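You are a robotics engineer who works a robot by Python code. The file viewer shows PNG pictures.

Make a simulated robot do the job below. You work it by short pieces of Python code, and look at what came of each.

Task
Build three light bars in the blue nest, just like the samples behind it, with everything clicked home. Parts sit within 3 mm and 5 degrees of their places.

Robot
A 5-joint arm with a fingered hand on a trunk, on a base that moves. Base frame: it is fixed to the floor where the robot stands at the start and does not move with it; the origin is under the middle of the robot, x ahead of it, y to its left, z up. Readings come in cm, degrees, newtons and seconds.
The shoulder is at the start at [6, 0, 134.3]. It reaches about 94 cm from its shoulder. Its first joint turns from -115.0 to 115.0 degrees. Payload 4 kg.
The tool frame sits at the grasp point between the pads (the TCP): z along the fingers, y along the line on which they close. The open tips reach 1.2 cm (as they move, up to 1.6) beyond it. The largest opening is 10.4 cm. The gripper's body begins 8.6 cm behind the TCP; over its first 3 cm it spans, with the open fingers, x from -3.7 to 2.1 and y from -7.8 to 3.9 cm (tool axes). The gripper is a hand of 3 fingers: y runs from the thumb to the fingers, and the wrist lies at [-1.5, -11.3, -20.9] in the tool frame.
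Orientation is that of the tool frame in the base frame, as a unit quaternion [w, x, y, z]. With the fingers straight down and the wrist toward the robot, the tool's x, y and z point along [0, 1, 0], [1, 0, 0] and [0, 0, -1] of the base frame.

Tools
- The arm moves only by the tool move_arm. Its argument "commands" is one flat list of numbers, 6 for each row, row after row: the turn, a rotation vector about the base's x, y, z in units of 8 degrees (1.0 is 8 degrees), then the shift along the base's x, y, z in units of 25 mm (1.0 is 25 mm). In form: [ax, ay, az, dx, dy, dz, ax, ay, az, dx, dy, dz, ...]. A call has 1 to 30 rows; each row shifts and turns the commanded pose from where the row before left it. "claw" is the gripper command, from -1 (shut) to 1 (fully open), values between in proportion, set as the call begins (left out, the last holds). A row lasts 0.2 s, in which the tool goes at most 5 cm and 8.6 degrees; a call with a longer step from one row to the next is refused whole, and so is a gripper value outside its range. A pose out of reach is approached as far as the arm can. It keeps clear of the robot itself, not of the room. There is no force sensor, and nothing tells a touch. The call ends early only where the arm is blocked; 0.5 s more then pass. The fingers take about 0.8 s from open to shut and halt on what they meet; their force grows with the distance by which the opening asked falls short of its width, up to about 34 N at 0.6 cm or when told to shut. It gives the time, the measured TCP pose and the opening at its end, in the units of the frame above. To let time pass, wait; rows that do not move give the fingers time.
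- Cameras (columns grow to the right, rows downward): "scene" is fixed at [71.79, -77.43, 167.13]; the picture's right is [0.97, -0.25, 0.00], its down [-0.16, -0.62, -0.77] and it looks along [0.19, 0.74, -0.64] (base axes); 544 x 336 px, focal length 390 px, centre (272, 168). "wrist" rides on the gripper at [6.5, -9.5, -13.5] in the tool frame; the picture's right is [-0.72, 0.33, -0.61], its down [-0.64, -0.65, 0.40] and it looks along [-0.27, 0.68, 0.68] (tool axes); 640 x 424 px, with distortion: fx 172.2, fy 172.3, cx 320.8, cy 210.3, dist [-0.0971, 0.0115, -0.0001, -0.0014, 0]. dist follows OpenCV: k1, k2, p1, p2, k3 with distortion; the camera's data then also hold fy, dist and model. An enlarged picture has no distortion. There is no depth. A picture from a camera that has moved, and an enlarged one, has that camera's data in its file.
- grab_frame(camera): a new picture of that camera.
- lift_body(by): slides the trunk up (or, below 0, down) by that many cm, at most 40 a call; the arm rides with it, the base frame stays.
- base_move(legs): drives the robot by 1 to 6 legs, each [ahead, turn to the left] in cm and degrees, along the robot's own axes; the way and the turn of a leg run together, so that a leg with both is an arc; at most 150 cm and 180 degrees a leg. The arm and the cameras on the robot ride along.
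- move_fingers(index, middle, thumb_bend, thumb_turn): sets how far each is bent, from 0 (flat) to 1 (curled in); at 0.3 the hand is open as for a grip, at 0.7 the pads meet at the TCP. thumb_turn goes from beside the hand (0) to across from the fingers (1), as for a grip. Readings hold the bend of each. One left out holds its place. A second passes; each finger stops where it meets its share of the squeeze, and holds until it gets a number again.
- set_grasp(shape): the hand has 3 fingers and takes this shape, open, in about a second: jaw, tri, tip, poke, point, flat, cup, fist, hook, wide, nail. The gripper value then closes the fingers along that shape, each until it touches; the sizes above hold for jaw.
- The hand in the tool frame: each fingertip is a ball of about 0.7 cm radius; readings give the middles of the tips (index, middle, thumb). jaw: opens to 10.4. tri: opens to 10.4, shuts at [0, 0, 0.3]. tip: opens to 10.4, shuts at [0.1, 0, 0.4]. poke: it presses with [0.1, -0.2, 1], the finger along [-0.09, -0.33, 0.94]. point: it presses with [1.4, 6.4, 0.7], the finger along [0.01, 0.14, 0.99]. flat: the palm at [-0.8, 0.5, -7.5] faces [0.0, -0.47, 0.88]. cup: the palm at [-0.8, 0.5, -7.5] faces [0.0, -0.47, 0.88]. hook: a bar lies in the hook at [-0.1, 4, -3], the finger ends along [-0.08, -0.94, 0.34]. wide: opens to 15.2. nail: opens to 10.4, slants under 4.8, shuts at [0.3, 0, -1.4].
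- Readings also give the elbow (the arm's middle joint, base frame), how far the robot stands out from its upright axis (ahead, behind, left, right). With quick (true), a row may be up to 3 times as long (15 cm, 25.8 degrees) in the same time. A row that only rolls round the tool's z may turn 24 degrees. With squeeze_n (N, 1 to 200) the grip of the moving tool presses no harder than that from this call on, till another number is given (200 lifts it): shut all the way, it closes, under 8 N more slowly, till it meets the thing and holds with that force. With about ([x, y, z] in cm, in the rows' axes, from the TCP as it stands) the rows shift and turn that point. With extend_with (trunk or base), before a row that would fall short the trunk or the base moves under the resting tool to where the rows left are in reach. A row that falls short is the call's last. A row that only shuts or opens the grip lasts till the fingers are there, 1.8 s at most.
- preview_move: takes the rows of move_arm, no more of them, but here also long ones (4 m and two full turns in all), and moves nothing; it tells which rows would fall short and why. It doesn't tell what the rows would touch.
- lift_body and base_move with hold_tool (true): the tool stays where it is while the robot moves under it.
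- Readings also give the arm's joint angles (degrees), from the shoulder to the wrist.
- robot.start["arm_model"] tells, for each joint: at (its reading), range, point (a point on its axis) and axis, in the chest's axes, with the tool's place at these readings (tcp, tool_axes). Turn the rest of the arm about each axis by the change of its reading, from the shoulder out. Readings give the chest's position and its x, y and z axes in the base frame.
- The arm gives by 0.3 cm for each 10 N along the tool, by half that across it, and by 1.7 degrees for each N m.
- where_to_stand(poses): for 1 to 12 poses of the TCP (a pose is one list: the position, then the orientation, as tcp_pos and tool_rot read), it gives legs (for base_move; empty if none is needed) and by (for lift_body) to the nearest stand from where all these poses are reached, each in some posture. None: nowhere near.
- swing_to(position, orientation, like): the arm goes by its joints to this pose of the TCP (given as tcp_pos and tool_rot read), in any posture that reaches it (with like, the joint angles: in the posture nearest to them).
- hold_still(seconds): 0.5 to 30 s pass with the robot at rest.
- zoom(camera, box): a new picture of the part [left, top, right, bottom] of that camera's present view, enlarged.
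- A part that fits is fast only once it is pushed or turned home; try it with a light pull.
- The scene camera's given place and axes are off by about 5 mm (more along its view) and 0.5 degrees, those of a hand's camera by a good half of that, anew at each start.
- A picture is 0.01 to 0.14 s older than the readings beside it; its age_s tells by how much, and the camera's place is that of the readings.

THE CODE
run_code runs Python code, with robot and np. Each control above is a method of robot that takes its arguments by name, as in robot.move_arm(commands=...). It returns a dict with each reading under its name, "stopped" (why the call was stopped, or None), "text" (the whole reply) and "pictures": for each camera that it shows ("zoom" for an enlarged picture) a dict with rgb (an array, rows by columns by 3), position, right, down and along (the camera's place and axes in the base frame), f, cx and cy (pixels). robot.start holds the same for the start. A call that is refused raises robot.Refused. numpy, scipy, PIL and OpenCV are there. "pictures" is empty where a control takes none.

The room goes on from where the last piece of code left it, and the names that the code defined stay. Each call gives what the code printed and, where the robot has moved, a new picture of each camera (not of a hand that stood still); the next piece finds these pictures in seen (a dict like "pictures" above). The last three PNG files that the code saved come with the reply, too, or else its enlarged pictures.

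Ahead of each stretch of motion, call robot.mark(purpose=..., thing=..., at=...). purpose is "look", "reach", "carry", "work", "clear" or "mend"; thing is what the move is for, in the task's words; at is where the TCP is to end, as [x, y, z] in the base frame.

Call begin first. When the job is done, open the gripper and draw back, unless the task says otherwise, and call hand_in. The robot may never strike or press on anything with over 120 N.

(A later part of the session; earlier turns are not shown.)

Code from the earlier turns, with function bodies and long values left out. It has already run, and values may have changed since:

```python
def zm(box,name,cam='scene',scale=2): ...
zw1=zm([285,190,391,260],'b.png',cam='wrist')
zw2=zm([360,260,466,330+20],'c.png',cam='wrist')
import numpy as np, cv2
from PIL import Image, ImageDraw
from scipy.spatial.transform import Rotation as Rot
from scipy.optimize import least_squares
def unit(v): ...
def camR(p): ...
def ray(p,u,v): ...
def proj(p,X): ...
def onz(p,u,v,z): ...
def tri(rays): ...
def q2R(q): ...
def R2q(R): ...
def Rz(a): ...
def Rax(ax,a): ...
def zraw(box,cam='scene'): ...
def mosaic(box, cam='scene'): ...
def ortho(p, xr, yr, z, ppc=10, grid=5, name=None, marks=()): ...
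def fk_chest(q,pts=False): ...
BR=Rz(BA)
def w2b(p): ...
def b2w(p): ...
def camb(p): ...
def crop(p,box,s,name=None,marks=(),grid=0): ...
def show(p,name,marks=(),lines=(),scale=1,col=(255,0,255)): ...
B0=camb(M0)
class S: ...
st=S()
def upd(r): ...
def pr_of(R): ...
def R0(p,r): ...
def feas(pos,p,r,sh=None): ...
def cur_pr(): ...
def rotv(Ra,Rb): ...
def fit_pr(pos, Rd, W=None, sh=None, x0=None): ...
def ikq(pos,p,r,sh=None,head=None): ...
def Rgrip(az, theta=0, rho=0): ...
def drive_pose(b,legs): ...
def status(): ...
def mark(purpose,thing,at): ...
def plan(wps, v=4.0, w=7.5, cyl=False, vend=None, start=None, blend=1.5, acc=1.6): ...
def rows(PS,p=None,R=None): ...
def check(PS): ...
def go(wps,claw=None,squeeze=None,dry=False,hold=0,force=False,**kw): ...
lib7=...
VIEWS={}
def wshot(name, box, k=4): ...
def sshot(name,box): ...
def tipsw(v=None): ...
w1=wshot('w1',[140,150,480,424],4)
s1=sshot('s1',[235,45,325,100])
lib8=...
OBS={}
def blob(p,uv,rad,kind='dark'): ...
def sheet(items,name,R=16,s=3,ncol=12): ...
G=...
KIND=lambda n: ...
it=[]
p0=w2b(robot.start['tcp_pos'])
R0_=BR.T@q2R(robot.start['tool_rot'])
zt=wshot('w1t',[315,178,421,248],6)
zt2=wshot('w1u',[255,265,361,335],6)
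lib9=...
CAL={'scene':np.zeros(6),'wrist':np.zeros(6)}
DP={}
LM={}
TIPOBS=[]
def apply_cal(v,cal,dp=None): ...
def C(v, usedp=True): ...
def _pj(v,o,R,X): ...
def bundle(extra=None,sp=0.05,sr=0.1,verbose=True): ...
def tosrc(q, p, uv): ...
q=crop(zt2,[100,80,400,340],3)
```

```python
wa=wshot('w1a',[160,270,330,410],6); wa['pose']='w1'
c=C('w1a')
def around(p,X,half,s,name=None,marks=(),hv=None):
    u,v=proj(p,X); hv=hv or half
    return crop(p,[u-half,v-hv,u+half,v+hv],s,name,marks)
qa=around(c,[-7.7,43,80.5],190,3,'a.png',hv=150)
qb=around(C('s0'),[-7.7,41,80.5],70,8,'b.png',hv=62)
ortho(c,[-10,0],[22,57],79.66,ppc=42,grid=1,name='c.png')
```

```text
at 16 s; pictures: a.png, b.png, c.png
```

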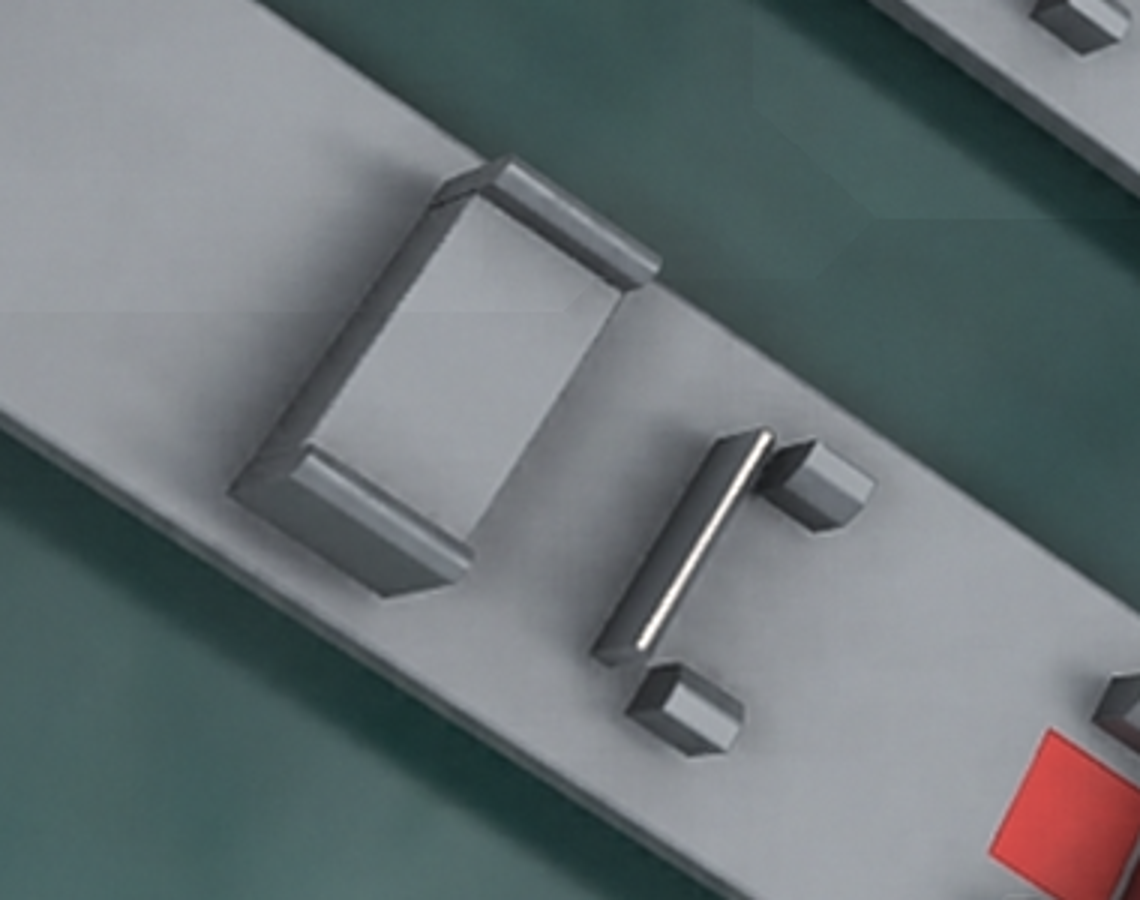

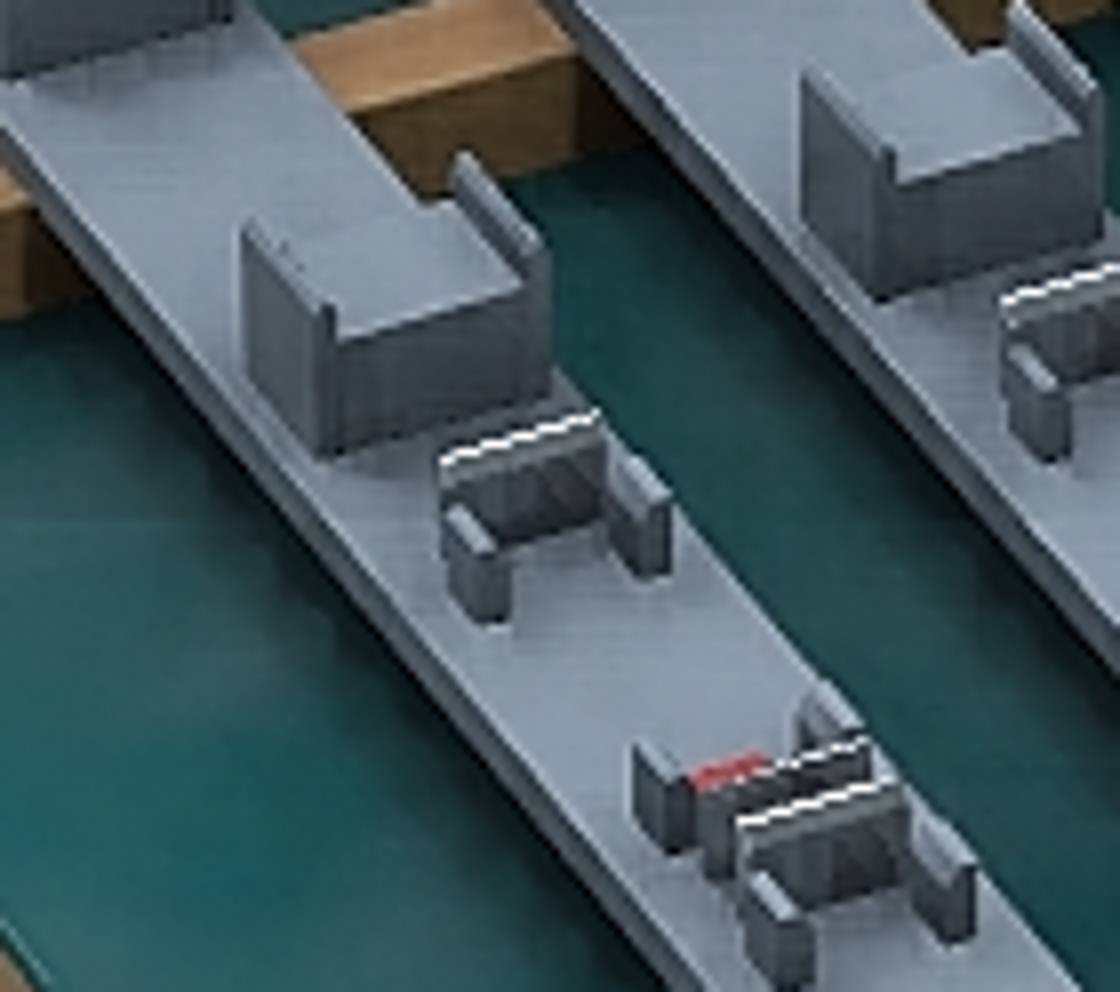

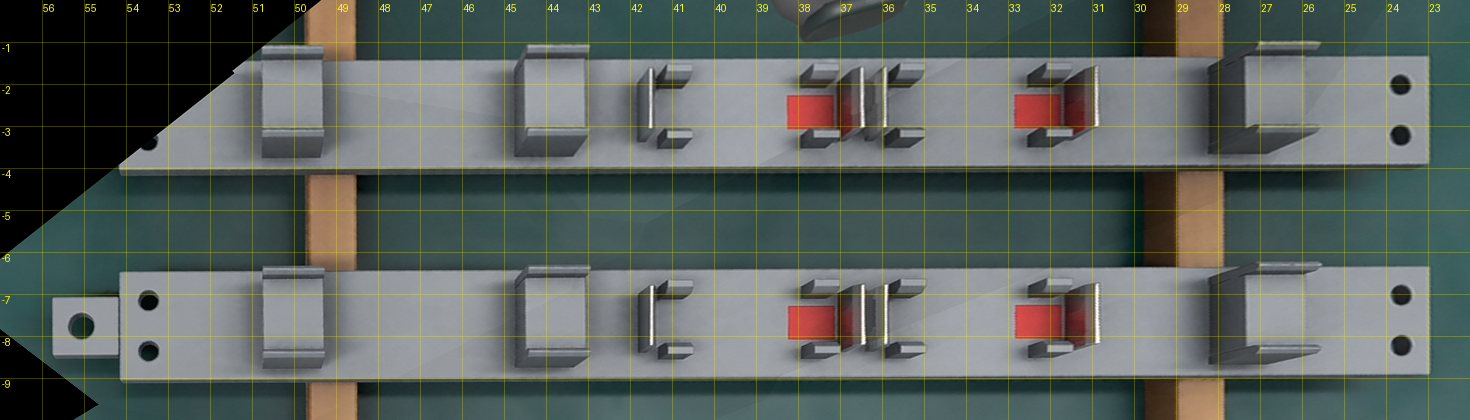

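```python
def clawv(g): return g/10.4*2-1
def straightV(U,az,sh=None):
    # V at which a square, upright grip with closing azimuth az is possible
    sh=st.sh if sh is None else sh
    return sh[1]+(U-sh[0])*np.tan(np.radians(az))+1.51/np.cos(np.radians(az))
Vg=straightV(-7.7,0.26); tgt=np.array([-7.7,Vg,83.5]); pr,e=fit_pr(tgt,Rgrip(0.26)); print(tgt,pr,e)
mark('reach','light bar base',[-7.7,Vg,80])
go([(tgt,*pr)],claw=clawv(3.5),v=3.0); print(st.tips)
w2=wshot('w2',[130,110,500,400],4); show(C('w2'),'a.png',list(LM.values())+list(tipsw()),scale=.8)
```

```text
[-7.7  41.47 83.5 ] [52.999 -0.011] [0.005 0.    0.003]
go 7 rows: tcp [-7.574 41.613 83.52 ] err [0.126 0.143 0.02 ] [-0.005 -0.     0.162] gap 3.42 stop None
["joints allow a turn about the tool's z of: [0.0, 0.0]"]
[[ 0.6   2.46  0.36]
 [-1.1   2.52  0.4 ]
 [-0.05 -2.57  0.29]]
at 17 s; pictures: scene, wrist, a.png
```

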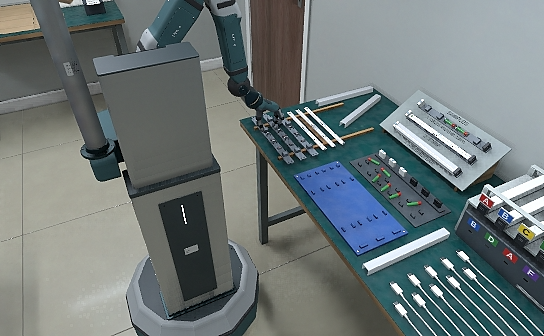

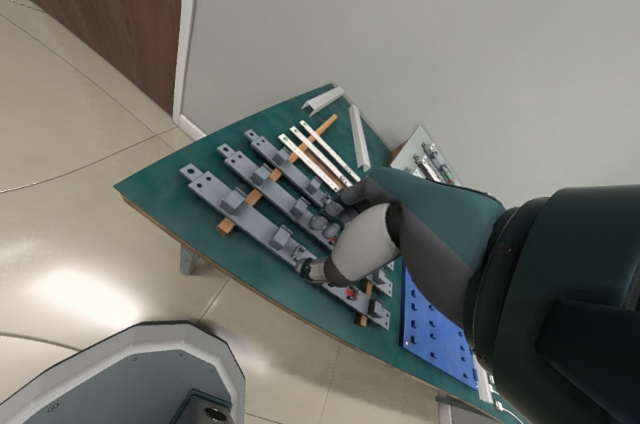

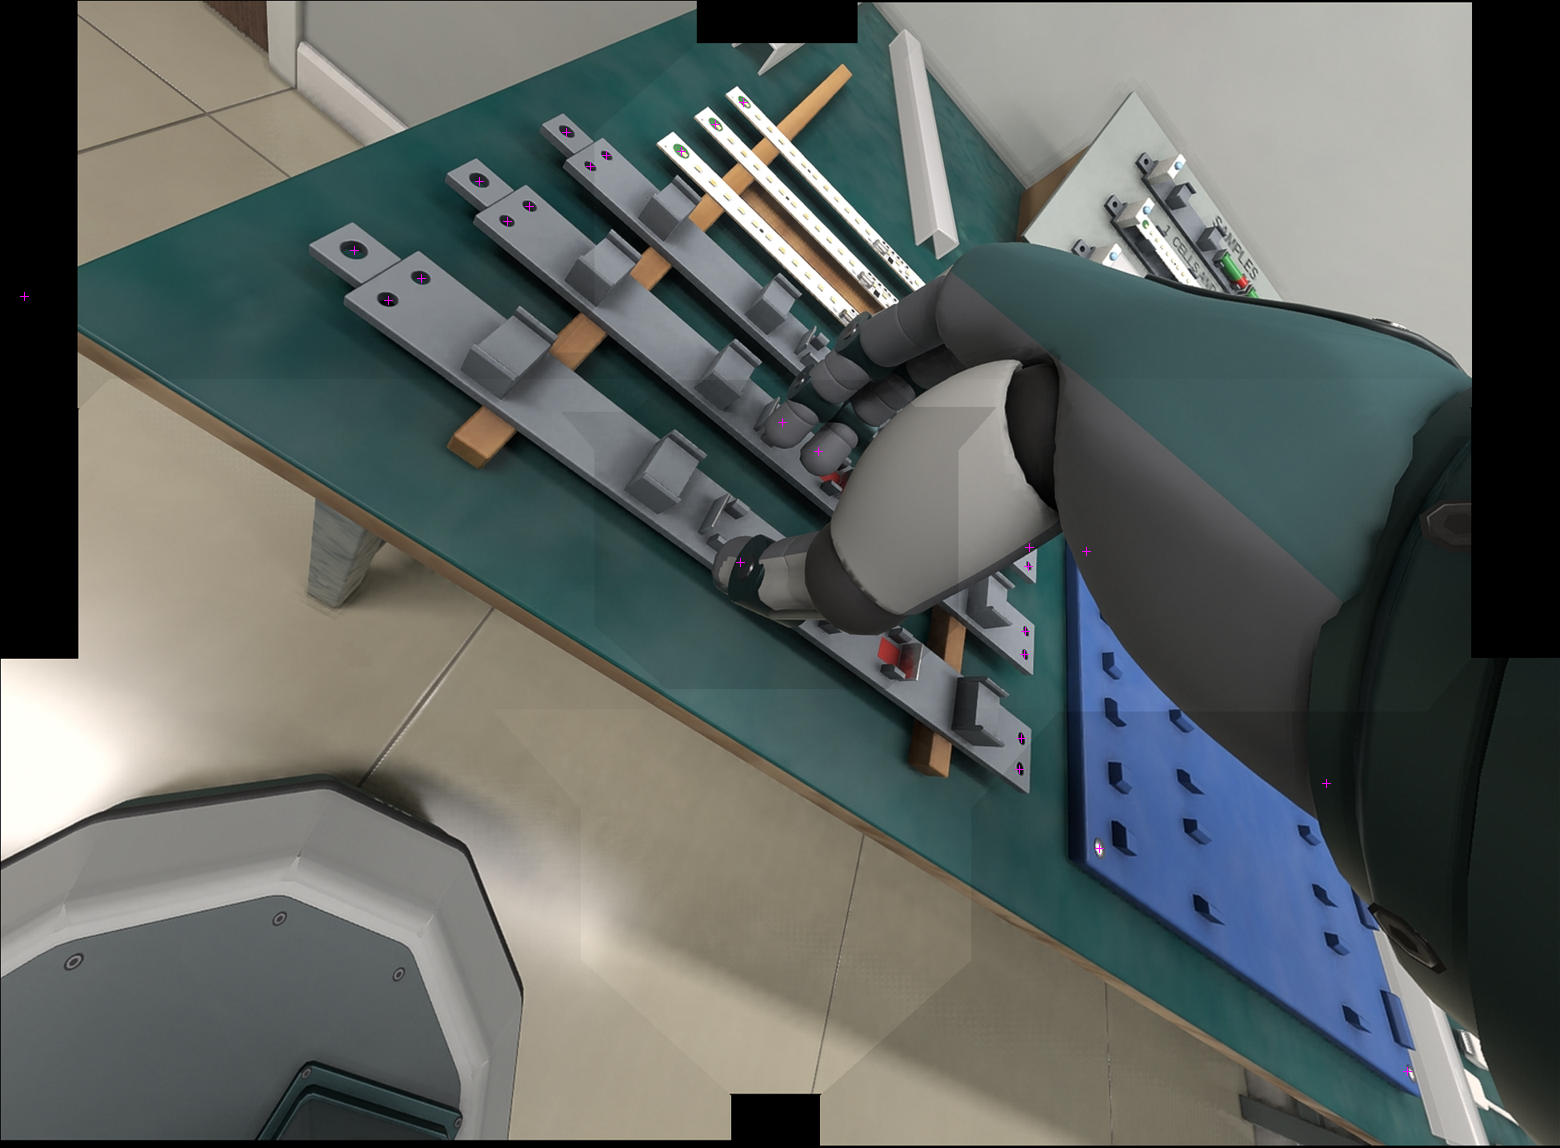

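```python
lib10=r'''
def autoobs(vn,names=None,tol=6,skip=(),sheetname=None):
    c=C(vn); it=[]
    for n in (names or LM):
        if n in skip or n[0] not in 'bgn': continue
        X=LM[n]; d=(X-c['position'])@camR(c)[:,2]
        if d<3: continue
        uv=proj(c,X); rad=max(3,c['f']/d*{'b':.27 if n[-1]!='T' else .33,'g':.42,'n':.42}[n[0]])
        r=blob(c,uv,rad,KIND(n))
        if r is None or np.hypot(*(r-uv))>tol: continue
        OBS[vn,n]=(r,0.5 if n[0]!='n' else 1.0); it.append((c,r,n))
    if sheetname and it: sheet(it,sheetname)
    return [x[2] for x in it]
'''
open('lib10.py','w').write(lib10); exec(lib10)
print(autoobs('w2',skip=['n2','n3','b2R2'],sheetname='a.png'))
zt=wshot('w2t',[280,195,386,265],6); zt['pose']='w2'; q2=around(C('w2t'),tipsw()[:2].mean(0),110,4,'b.png',tipsw(),hv=80)
zs=wshot('w2s',[395,125,501,195],6); zs['pose']='w2'; show(zs,'c.png',scale=1.6)
```

```text
['b0L1', 'b0L2', 'b0R1', 'b0R2', 'b0T', 'b1L1', 'b1L2', 'b1R1', 'b1R2', 'b1T', 'b2L1', 'b2L2', 'b2R1', 'b2T', 'g0', 'g1', 'g2', 'n1']
at 17 s; pictures: a.png, b.png, c.png
```

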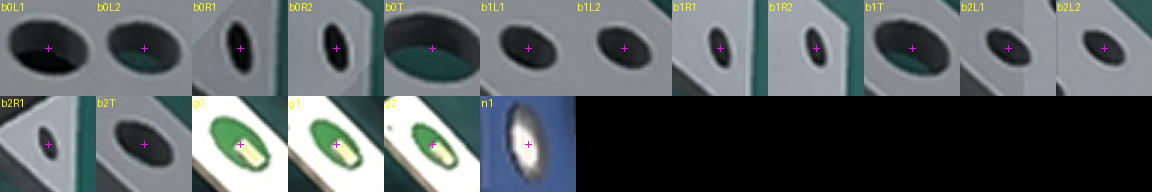

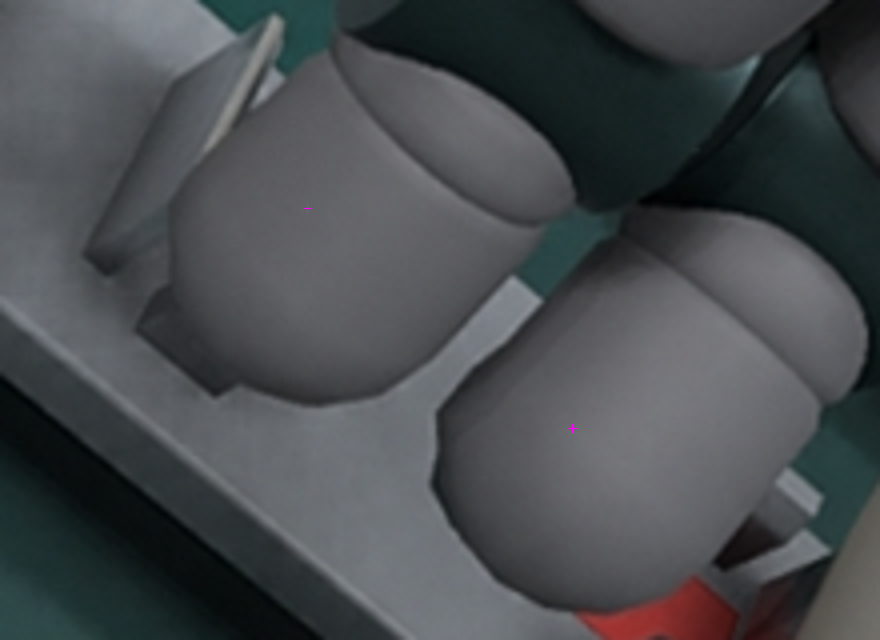

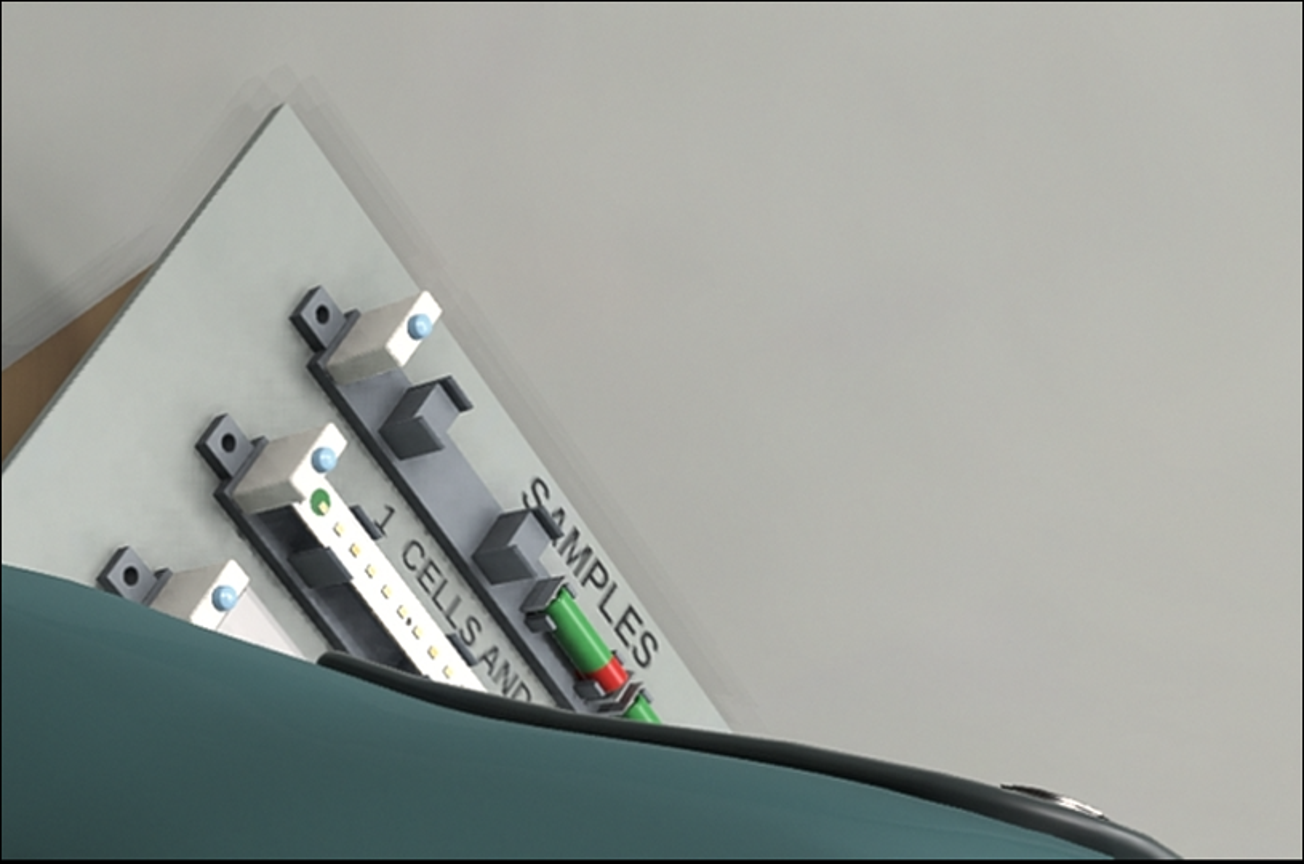

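```python
TIPOBS[:]=[(a,b,c,s*(3 if a.startswith('w') else 1.5)) for a,b,c,s in TIPOBS]
bundle()
for n in sorted(LM): print(n,LM[n])
zn=wshot('w2n',[395,270,501,400],6); zn['pose']='w2'
qn=around(C('w2n'),[-5,12,78.8],300,1.6,'a.png',hv=330)
qs=around(C('s0'),[-4,13,78.8],130,5,'b.png',hv=80)
qs2=around(C('s0'),[-5,-13,78.8],130,5,'c.png',hv=95)
```

```text
scene [ 0.025 -0.311 -0.265 -0.287  0.159  0.056] [0.361 0.366 0.419 0.151 0.156 0.147]
wrist [-0.186  0.238  0.272  0.046  0.006  0.168] [0.117 0.104 0.111 0.111 0.133 0.133]
lm sd [0.123 0.135 0.148]
  w0 [ 0.001  0.002  0.003 -0.003 -0.026  0.021]
  w1 [-0.005  0.01   0.001  0.008  0.017 -0.03 ]
  w2 [ 0.007 -0.018 -0.012  0.     0.013 -0.009]
rms px 0.17305289678849536
   w1t tip0 [0.817 2.264]
   w1u tip2 [-1.118 -6.516]
   s1 tip0 [3.544 0.51 ]
   s1 tip1 [-0.755  2.457]
   s1 tip2 [-0.792 -0.274]
b0L1 [-8.382 53.503 79.719]
b0L2 [-7.179 53.511 79.718]
b0R1 [-8.228 23.674 79.669]
b0R2 [-7.029 23.674 79.669]
b0T [-7.788 55.106 79.717]
b1L1 [-3.374 53.531 79.717]
b1L2 [-2.17  53.536 79.716]
b1R1 [-3.218 23.692 79.671]
b1R2 [-2.017 23.699 79.672]
b1T [-2.775 55.137 79.707]
b2L1 [ 1.652 53.564 79.7  ]
b2L2 [ 2.865 53.569 79.692]
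b2R1 [ 1.792 23.711 79.675]
b2R2 [ 3.001 23.714 79.672]
b2T [ 2.25  55.171 79.699]
g0 [ 7.397 51.993 79.329]
g1 [11.411 52.014 79.333]
g2 [15.436 52.07  79.324]
n1 [-8.694 16.56  79.004]
n2 [ 7.555 16.623 79.013]
n3 [  7.711 -18.474  78.982]
n4 [ -8.47  -18.466  78.857]
tf [-12.766  58.478  77.895]
at 17 s; pictures: a.png, b.png, c.png
```

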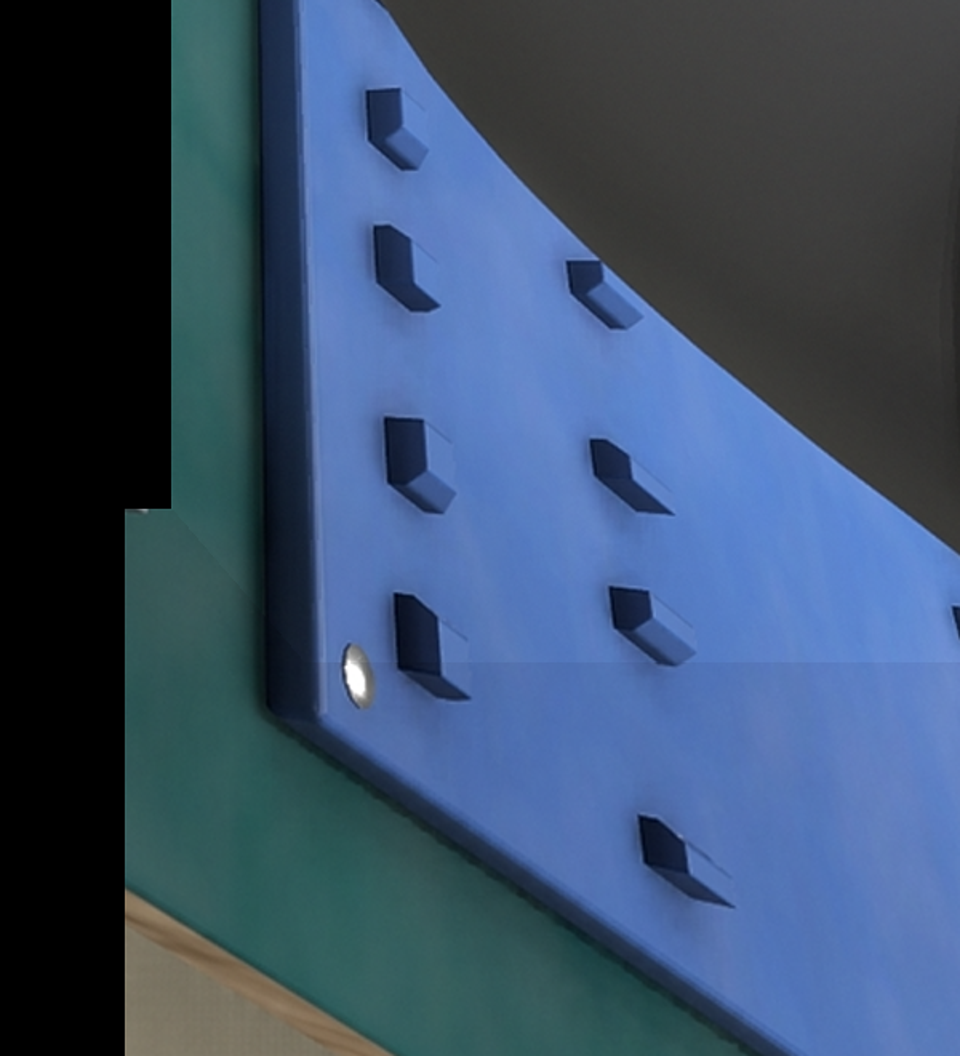

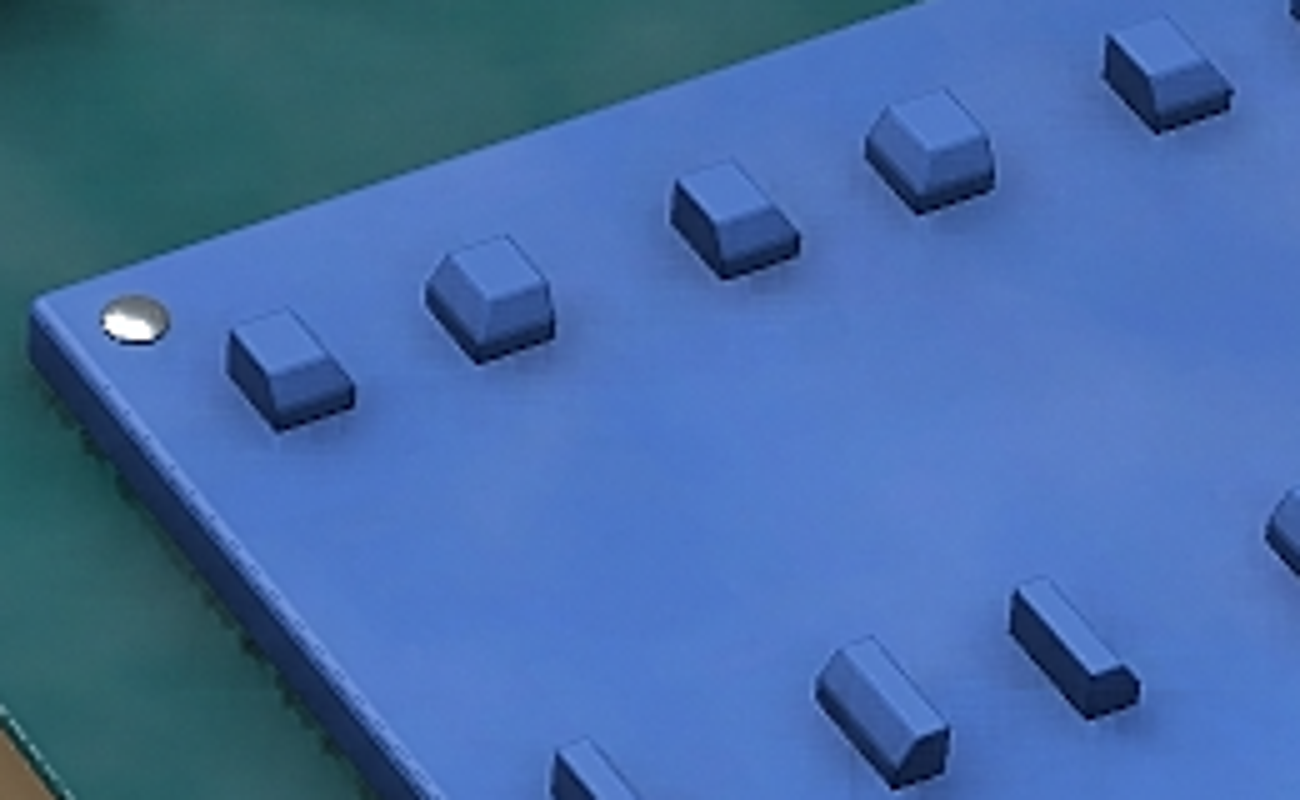

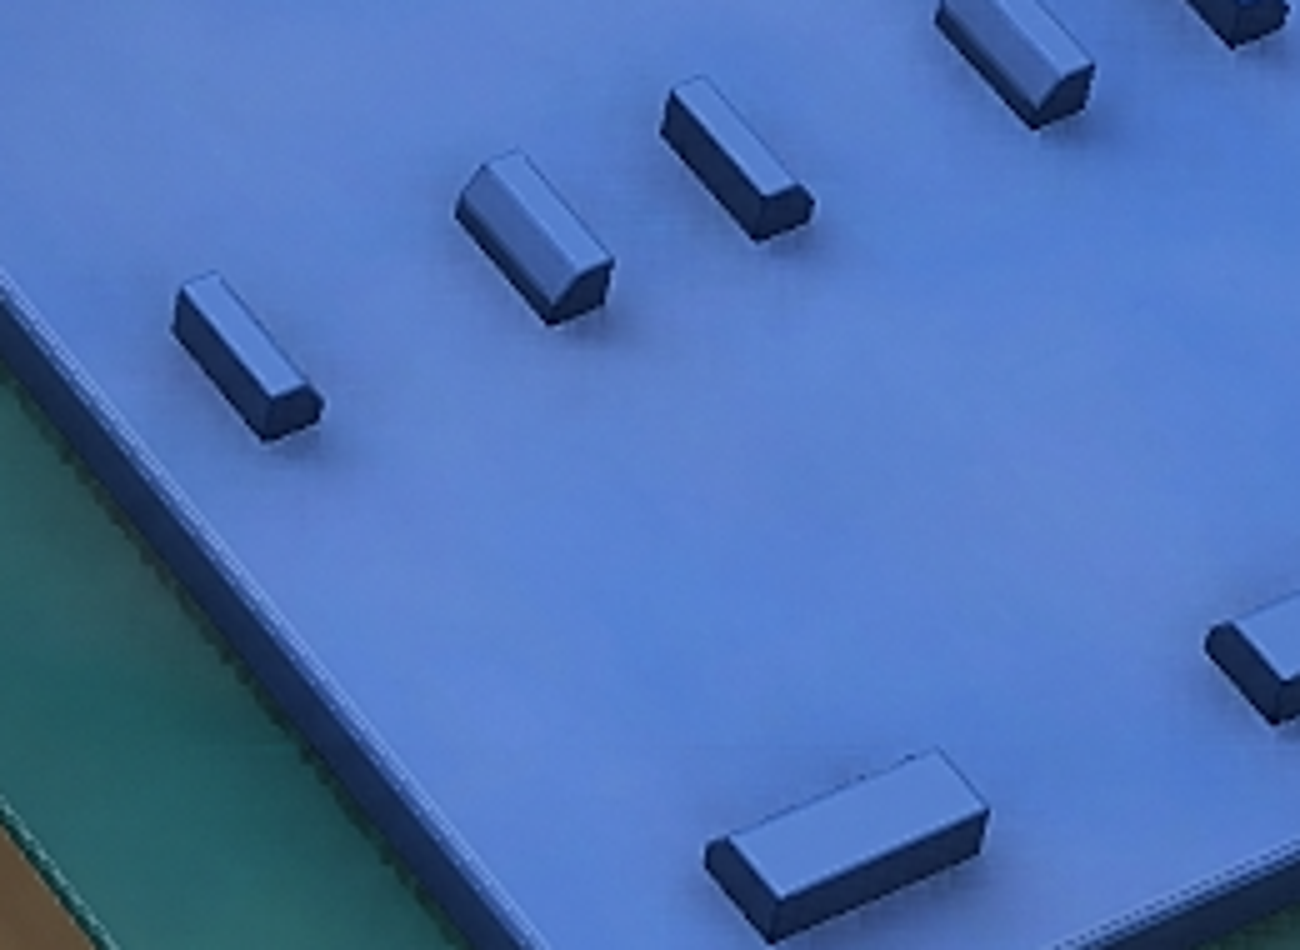

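```python
for a,b in (((469,699),(280,430)),((443,513),(482,363)),((440,307),(725,279)),((413,170),(920,213)),((678,666),(897,788)),((673,514),(1090,719))):
    print(tri([ray(qn,*a),ray(qs,*b)]))
ZN=78.88
print('keys',[onz(qs,*u,ZN)[:2] for u in [(280,430),(354,407),(482,363),(554,338),(725,279),(798,254),(920,213),(993,188),(1158,133),(1229,109)]])
print('guides',[onz(qs2,*u,ZN)[:2] for u in [(266,441),(320,421),(552,325),(605,305),(759,241),(810,221),(1036,130),(1086,110),(1233,48)]])
print('stop',[onz(qs2,*u,ZN)[:2] for u in [(773,943),(982,852),(707,873),(1276,726),(1207,657)]])
```

```text
(array([-8.172, 13.974, 79.309]), [0.119, 0.119])
(array([-5.571, 14.058, 79.183]), [0.059, 0.059])
(array([-2.334, 14.03 , 79.328]), [0.171, 0.171])
(array([ 0.231, 14.141, 79.139]), [0.043, 0.043])
(array([-4.998,  6.096, 79.205]), [0.068, 0.068])
(array([-2.556,  5.982, 79.418]), [0.172, 0.172])
keys [array([-8.058, 14.326]), array([-7.12 , 14.299]), array([-5.453, 14.314]), array([-4.507, 14.326]), array([-2.245, 14.35 ]), array([-1.272, 14.357]), array([ 0.356, 14.358]), array([ 1.341, 14.365]), array([ 3.571, 14.359]), array([ 4.542, 14.362])]
guides [array([ -8.178, -11.044]), array([ -7.562, -11.063]), array([ -4.819, -11.038]), array([ -4.201, -11.053]), array([ -2.346, -11.034]), array([ -1.737, -11.04 ]), array([  1.008, -11.043]), array([  1.62 , -11.045]), array([  3.458, -11.016])]
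stop [array([ -7.339, -18.191]), array([ -4.941, -18.177]), array([ -7.412, -17.249]), array([ -1.521, -18.175]), array([ -1.596, -17.213])]
at 17 s; pictures: none, as the robot has not moved
```

```python
tgt=np.array([-7.70,41.55,79.95]); pr,e=fit_pr(tgt,Rgrip(0.29)); print(pr,e)
go([(tgt,*pr)],v=1.6)
def grip(claw,squeeze=None,n=1):
    a={} if squeeze is None else {'squeeze_n':float(squeeze)}
    upd(robot.move_arm(commands=[0.]*6*n,claw=float(claw),**a)); print('grip: tcp',st.p,'gap',st.gap,'tips',st.tips.tolist(),st.r['stopped'],'t',st.r['clock'])
grip(-1,20)
w=wshot('w3',[170,130,420,350],4); show(C('w3'),'a.png',[LM[k] for k in LM if k.startswith('b0')]+list(tipsw()),scale=1)
```

```text
[52.999  0.062] [0.049 0.    0.034]
go 3 rows: tcp [-7.695 41.616 79.82 ] err [ 0.005  0.066 -0.13 ] [ 0.024 -0.089  0.102] gap 3.42 stop None
["joints allow a turn about the tool's z of: [0.0, 0.0]"]
grip: tcp [-7.834 41.532 79.85 ] gap 2.03 tips [[0.65, 1.65, 0.41], [-1.12, 1.68, 0.33], [-0.01, -1.86, 0.35]] None t 19.7
at 20 s; pictures: scene, wrist, a.png
```

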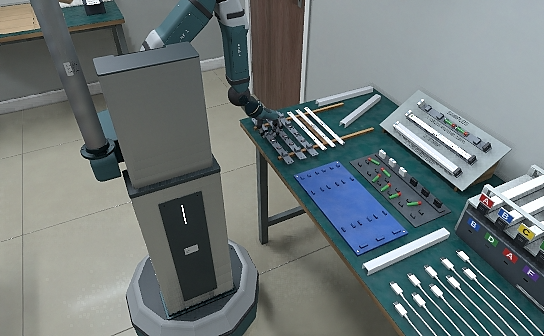

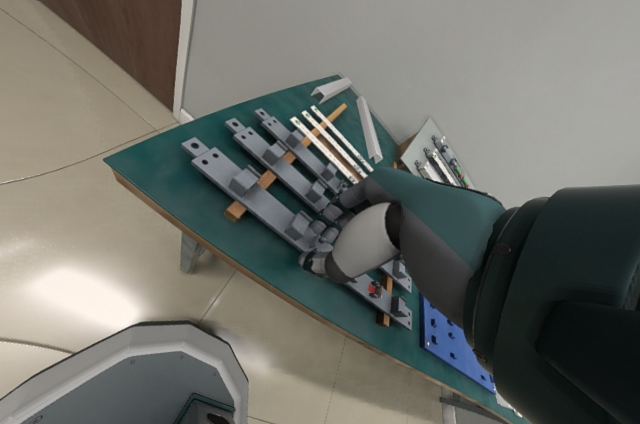

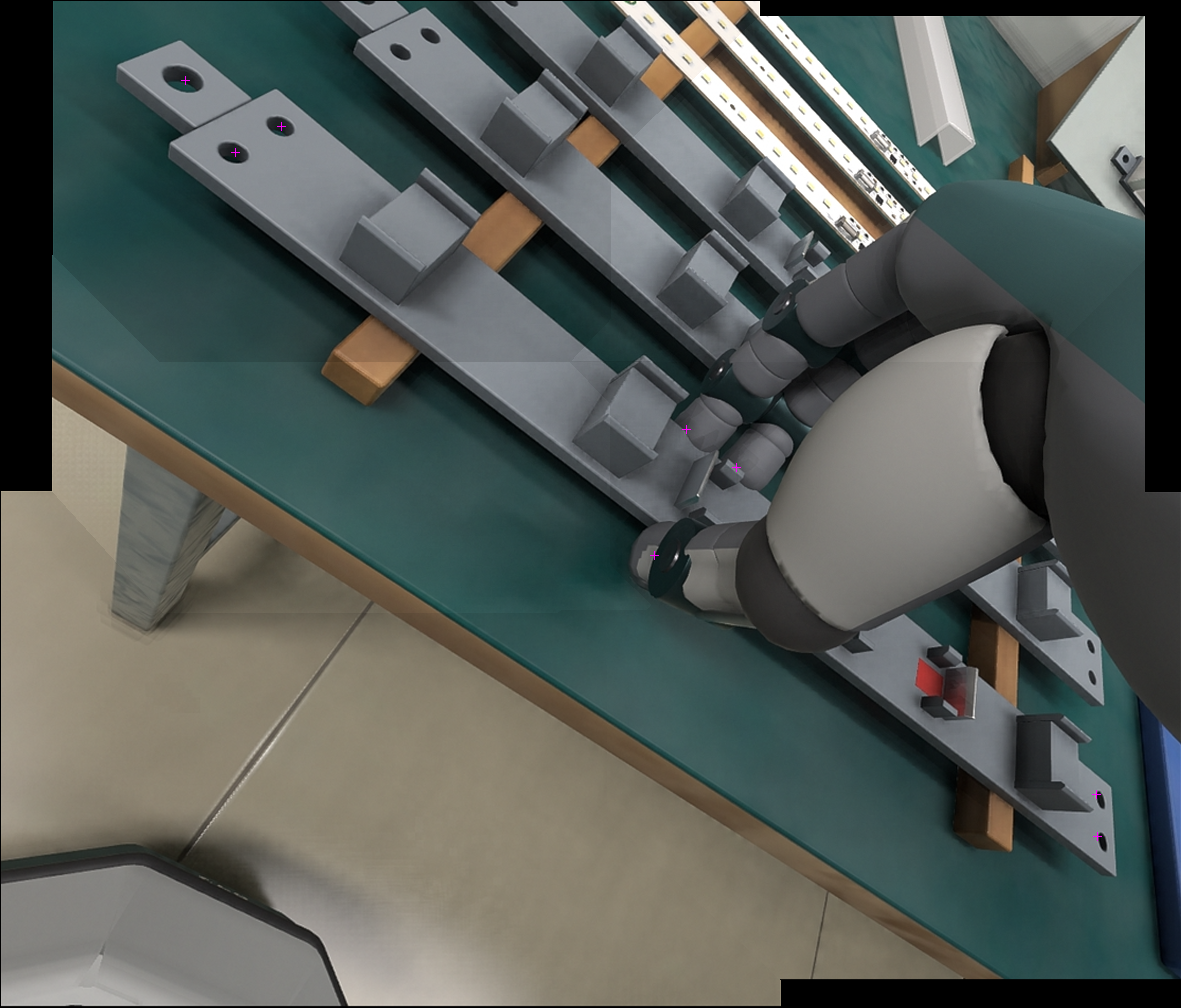

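```python
zt=wshot('w3t',[275,205,381,275],6); zt['pose']='w3'; q2=around(C('w3t'),tipsw().mean(0),190,2.6,'a.png',tipsw(),hv=180)
s3=sshot('s3',[240,95,330,150]); around(C('s3'),tipsw().mean(0),90,6,'b.png',tipsw(),hv=70)
print(st.r['bend'])
```

```text
[0.63, 0.63, 0.62, 1.0]
at 20 s; pictures: a.png, b.png
```

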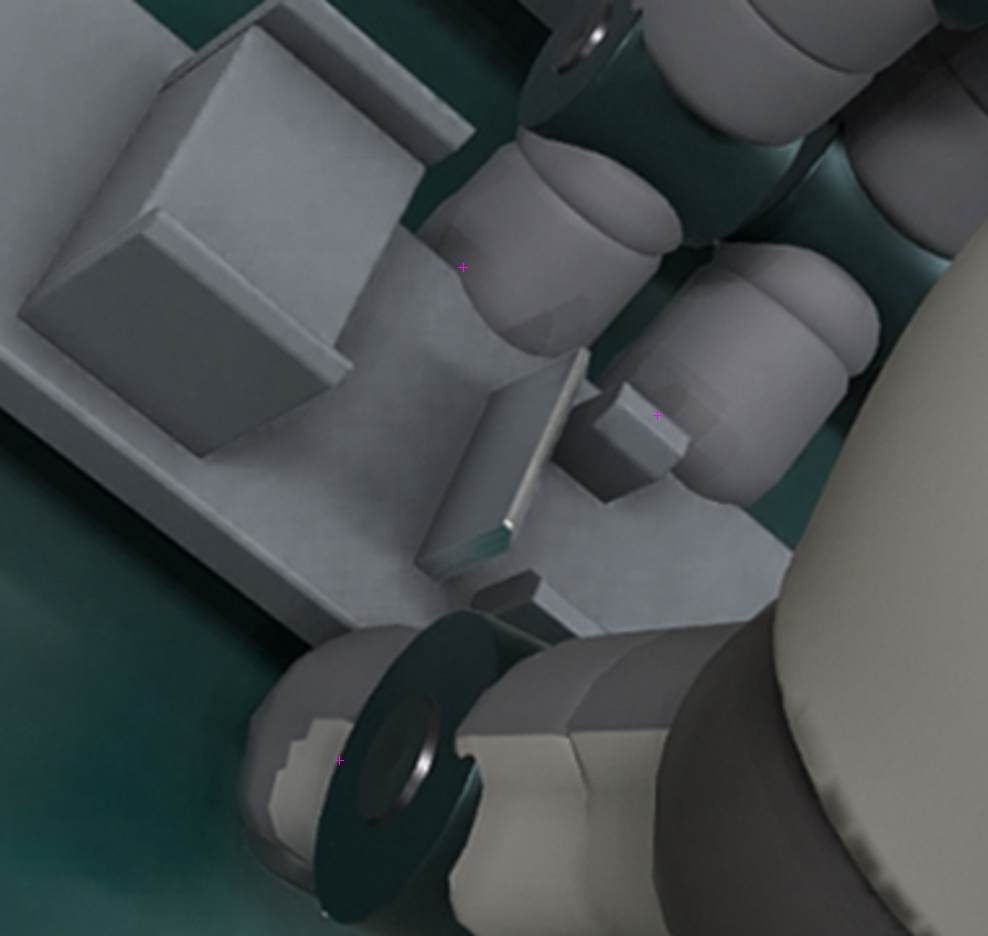

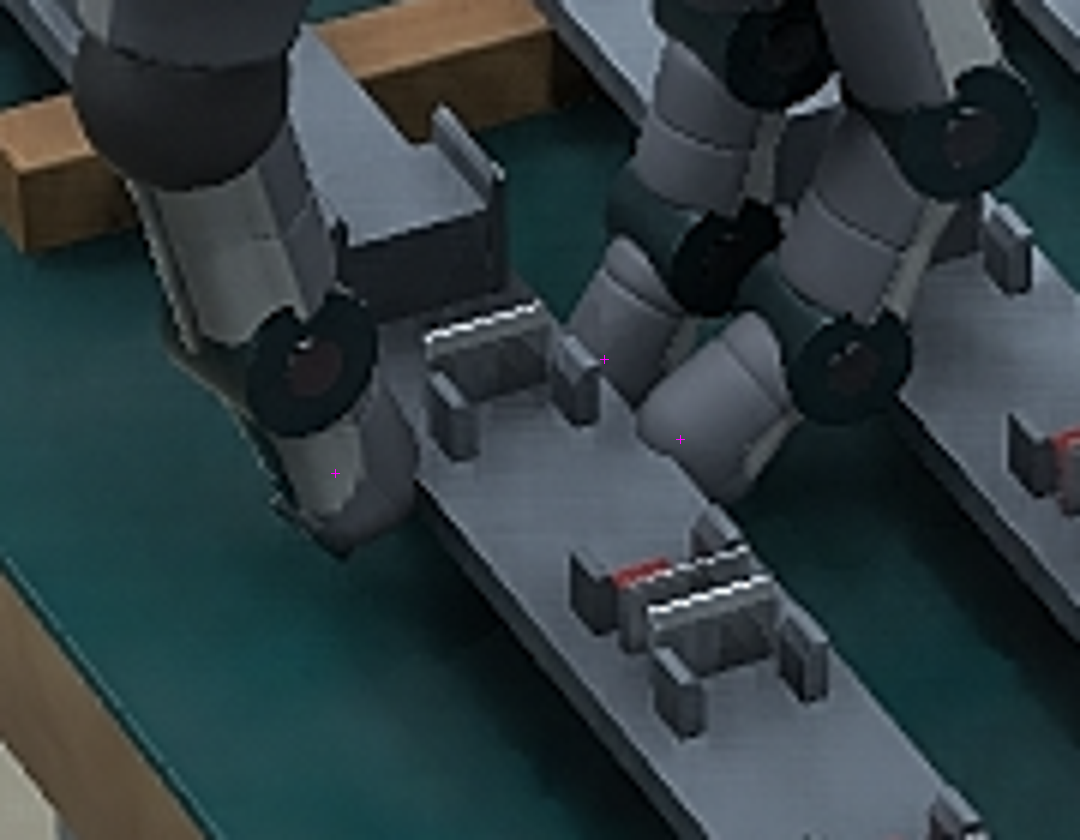

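```python
autoobs('w3',[k for k in LM if k[:2] in('b1','b2') or k[0]=='g'],skip=['b2R1','b2R2'])
mark('carry','light bar base',[-6.24,1.5,79.9])
go([(np.array([-6.6,41.6,83.3]),*pr)],v=1.8)
status()
upd(robot.base_move(legs=[[-40.0,0]])); status(); print(st.r['text'].split('\n')[-1])
w=wshot('w4',[170,130,480,370],4); show(C('w4'),'a.png',[LM[k] for k in LM if k.startswith('n')]+list(tipsw()),scale=1)
```

```text
go 3 rows: tcp [-6.54  41.427 83.43 ] err [ 0.06  -0.173  0.13 ] [ 0.185 -0.104 -0.355] gap 1.88 stop None
["joints allow a turn about the tool's z of: [0.0, 0.0]"]
tcp [-6.54  41.427 83.43 ] pr [52.9  0.3] q [ 89.7  32.6 139.5 -29.2   0.3] gap 1.88 base [-48.276  33.898  90.33 ] sh [-47.964  39.769 112.45 ] t 20.7 stopped None
tcp [-6.622  1.309 83.34 ] pr [52.8  0.3] q [ 89.7  32.7 139.3 -29.2   0.3] gap 1.83 base [-47.899  -6.525  90.23 ] sh [-47.975  -0.546 112.317] t 23.3 stopped None
chest axes: [[-0.1954, 0.9807, -0.0005], [-0.9807, -0.1954, 0.0001], [0.0, 0.0005, 1.0]]
at 23 s; pictures: scene, wrist, a.png
```

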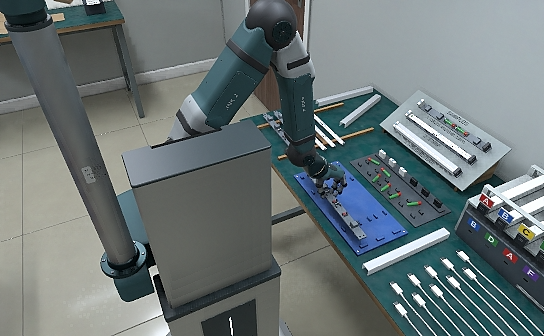

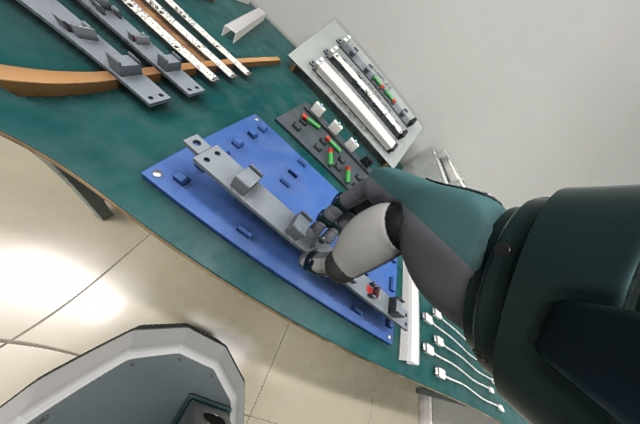

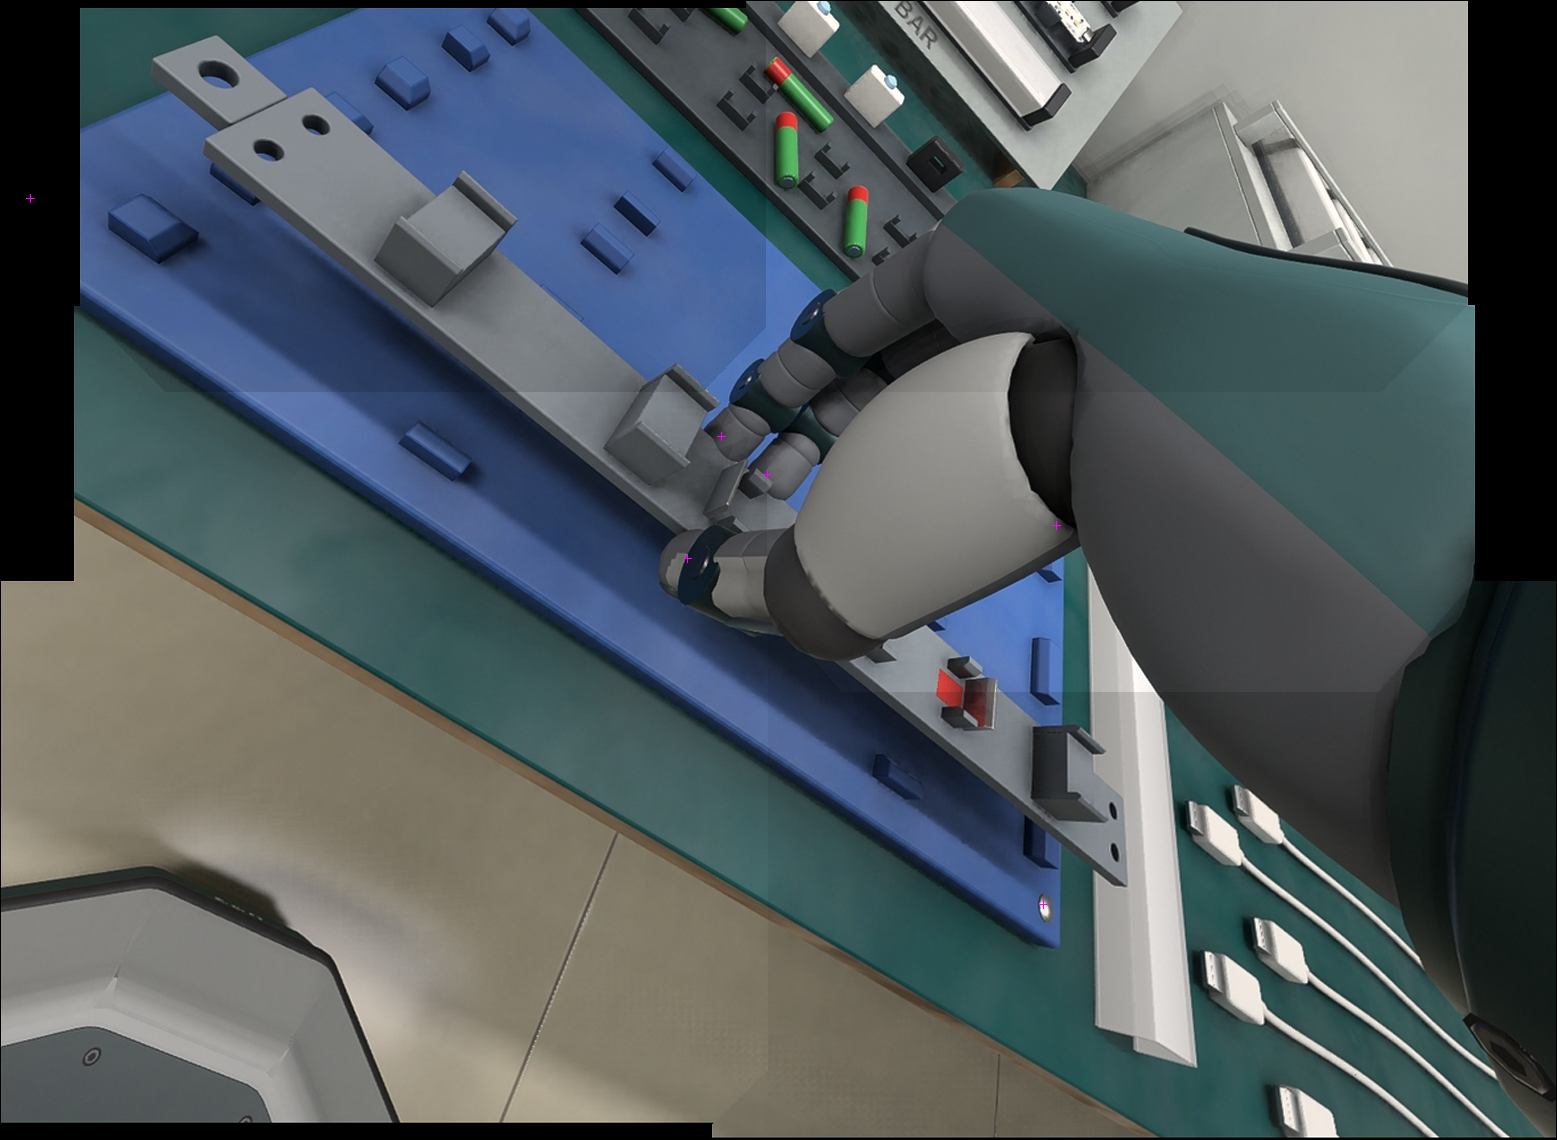

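```python
w=wshot('w4b',[130,85,280,190],4); w['pose']='w4'
print(autoobs('w4',['n4']),autoobs('w4b',['n1','n2','b1R1','b1R2','b2R1','b2R2'],tol=10))
bundle()
BASEM={'T':(0,16.52,0),'L1':(-.6,14.915,0),'L2':(.6,14.915,0),'R1':(-.6,-14.915,0),'R2':(.6,-14.915,0)}
def fitpose(obs,x0,prior=None):
    # obs: (cam, model point, uv, sigma); x=(pos, rotvec deg)
    def res(x):
        R=Rot.from_rotvec(np.radians(x[3:])).as_matrix()
        r=[(proj(c,x[:3]+R@np.array(m,float))-uv)/s for c,m,uv,s in obs]
        if prior is not None: r.append((x-x0)/np.array(prior))
        return np.concatenate(r)
    s=least_squares(res,np.array(x0,float)); sd=np.sqrt(np.diag(np.linalg.inv(s.jac.T@s.jac)))
    print('pose',s.x,'sd',sd,'rms',np.sqrt(np.mean(s.fun**2)).round(2)); return s.x
c4=C('w4'); ob=[]
for n,uv,r in (('T',(218,74),17),('L1',(268,150),13),('L2',(315,125),12),('R1',(1115,852),8),('R2',(1113,811),7)):
    ob.append((c4,BASEM[n],blob(c4,uv,r),.6))
x=fitpose(ob,[-6.6,-1.6,83.2,0,0,0])
s4=sshot('s4',[285,150,415,260]); cs=C('s4')
def mpts(x,M): 
    R=Rot.from_rotvec(np.radians(x[3:])).as_matrix(); return {k:x[:3]+R@np.array(m,float) for k,m in M.items()}
show(cs,'a.png',list(mpts(x,BASEM).values())+list(tipsw()),scale=1.6)
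```

```text
['n4'] ['n1', 'n2', 'b1R1', 'b1R2', 'b2R1', 'b2R2']
scene [ 0.075 -0.27  -0.398 -0.22   0.197  0.03 ] [0.279 0.233 0.341 0.115 0.144 0.091]
wrist [-0.182  0.221  0.302 -0.034  0.025  0.22 ] [0.111 0.1   0.107 0.105 0.085 0.083]
lm sd [0.11  0.121 0.127]
  w0 [-0.004  0.005  0.005 -0.03  -0.022  0.034]
  w1 [ 0.    -0.002 -0.003  0.017  0.051 -0.011]
  w2 [ 0.036 -0.     0.002  0.008  0.047 -0.003]
  w3 [-0.043 -0.018 -0.012  0.015  0.005 -0.058]
  w4 [ 0.012  0.007 -0.003 -0.022 -0.105  0.006]
rms px 0.38130814904517557
   w1t tip0 [1.004 1.731]
   w1u tip2 [ 0.392 -6.775]
   s1 tip0 [3.405 0.729]
   s1 tip1 [-0.868  2.653]
   s1 tip2 [-0.967  0.143]
pose [-6.646 -1.777 83.028  2.124  0.753 -0.26 ] sd [0.021 0.035 0.027 0.177 0.925 0.132] rms 0.23
at 23 s; pictures: a.png
```

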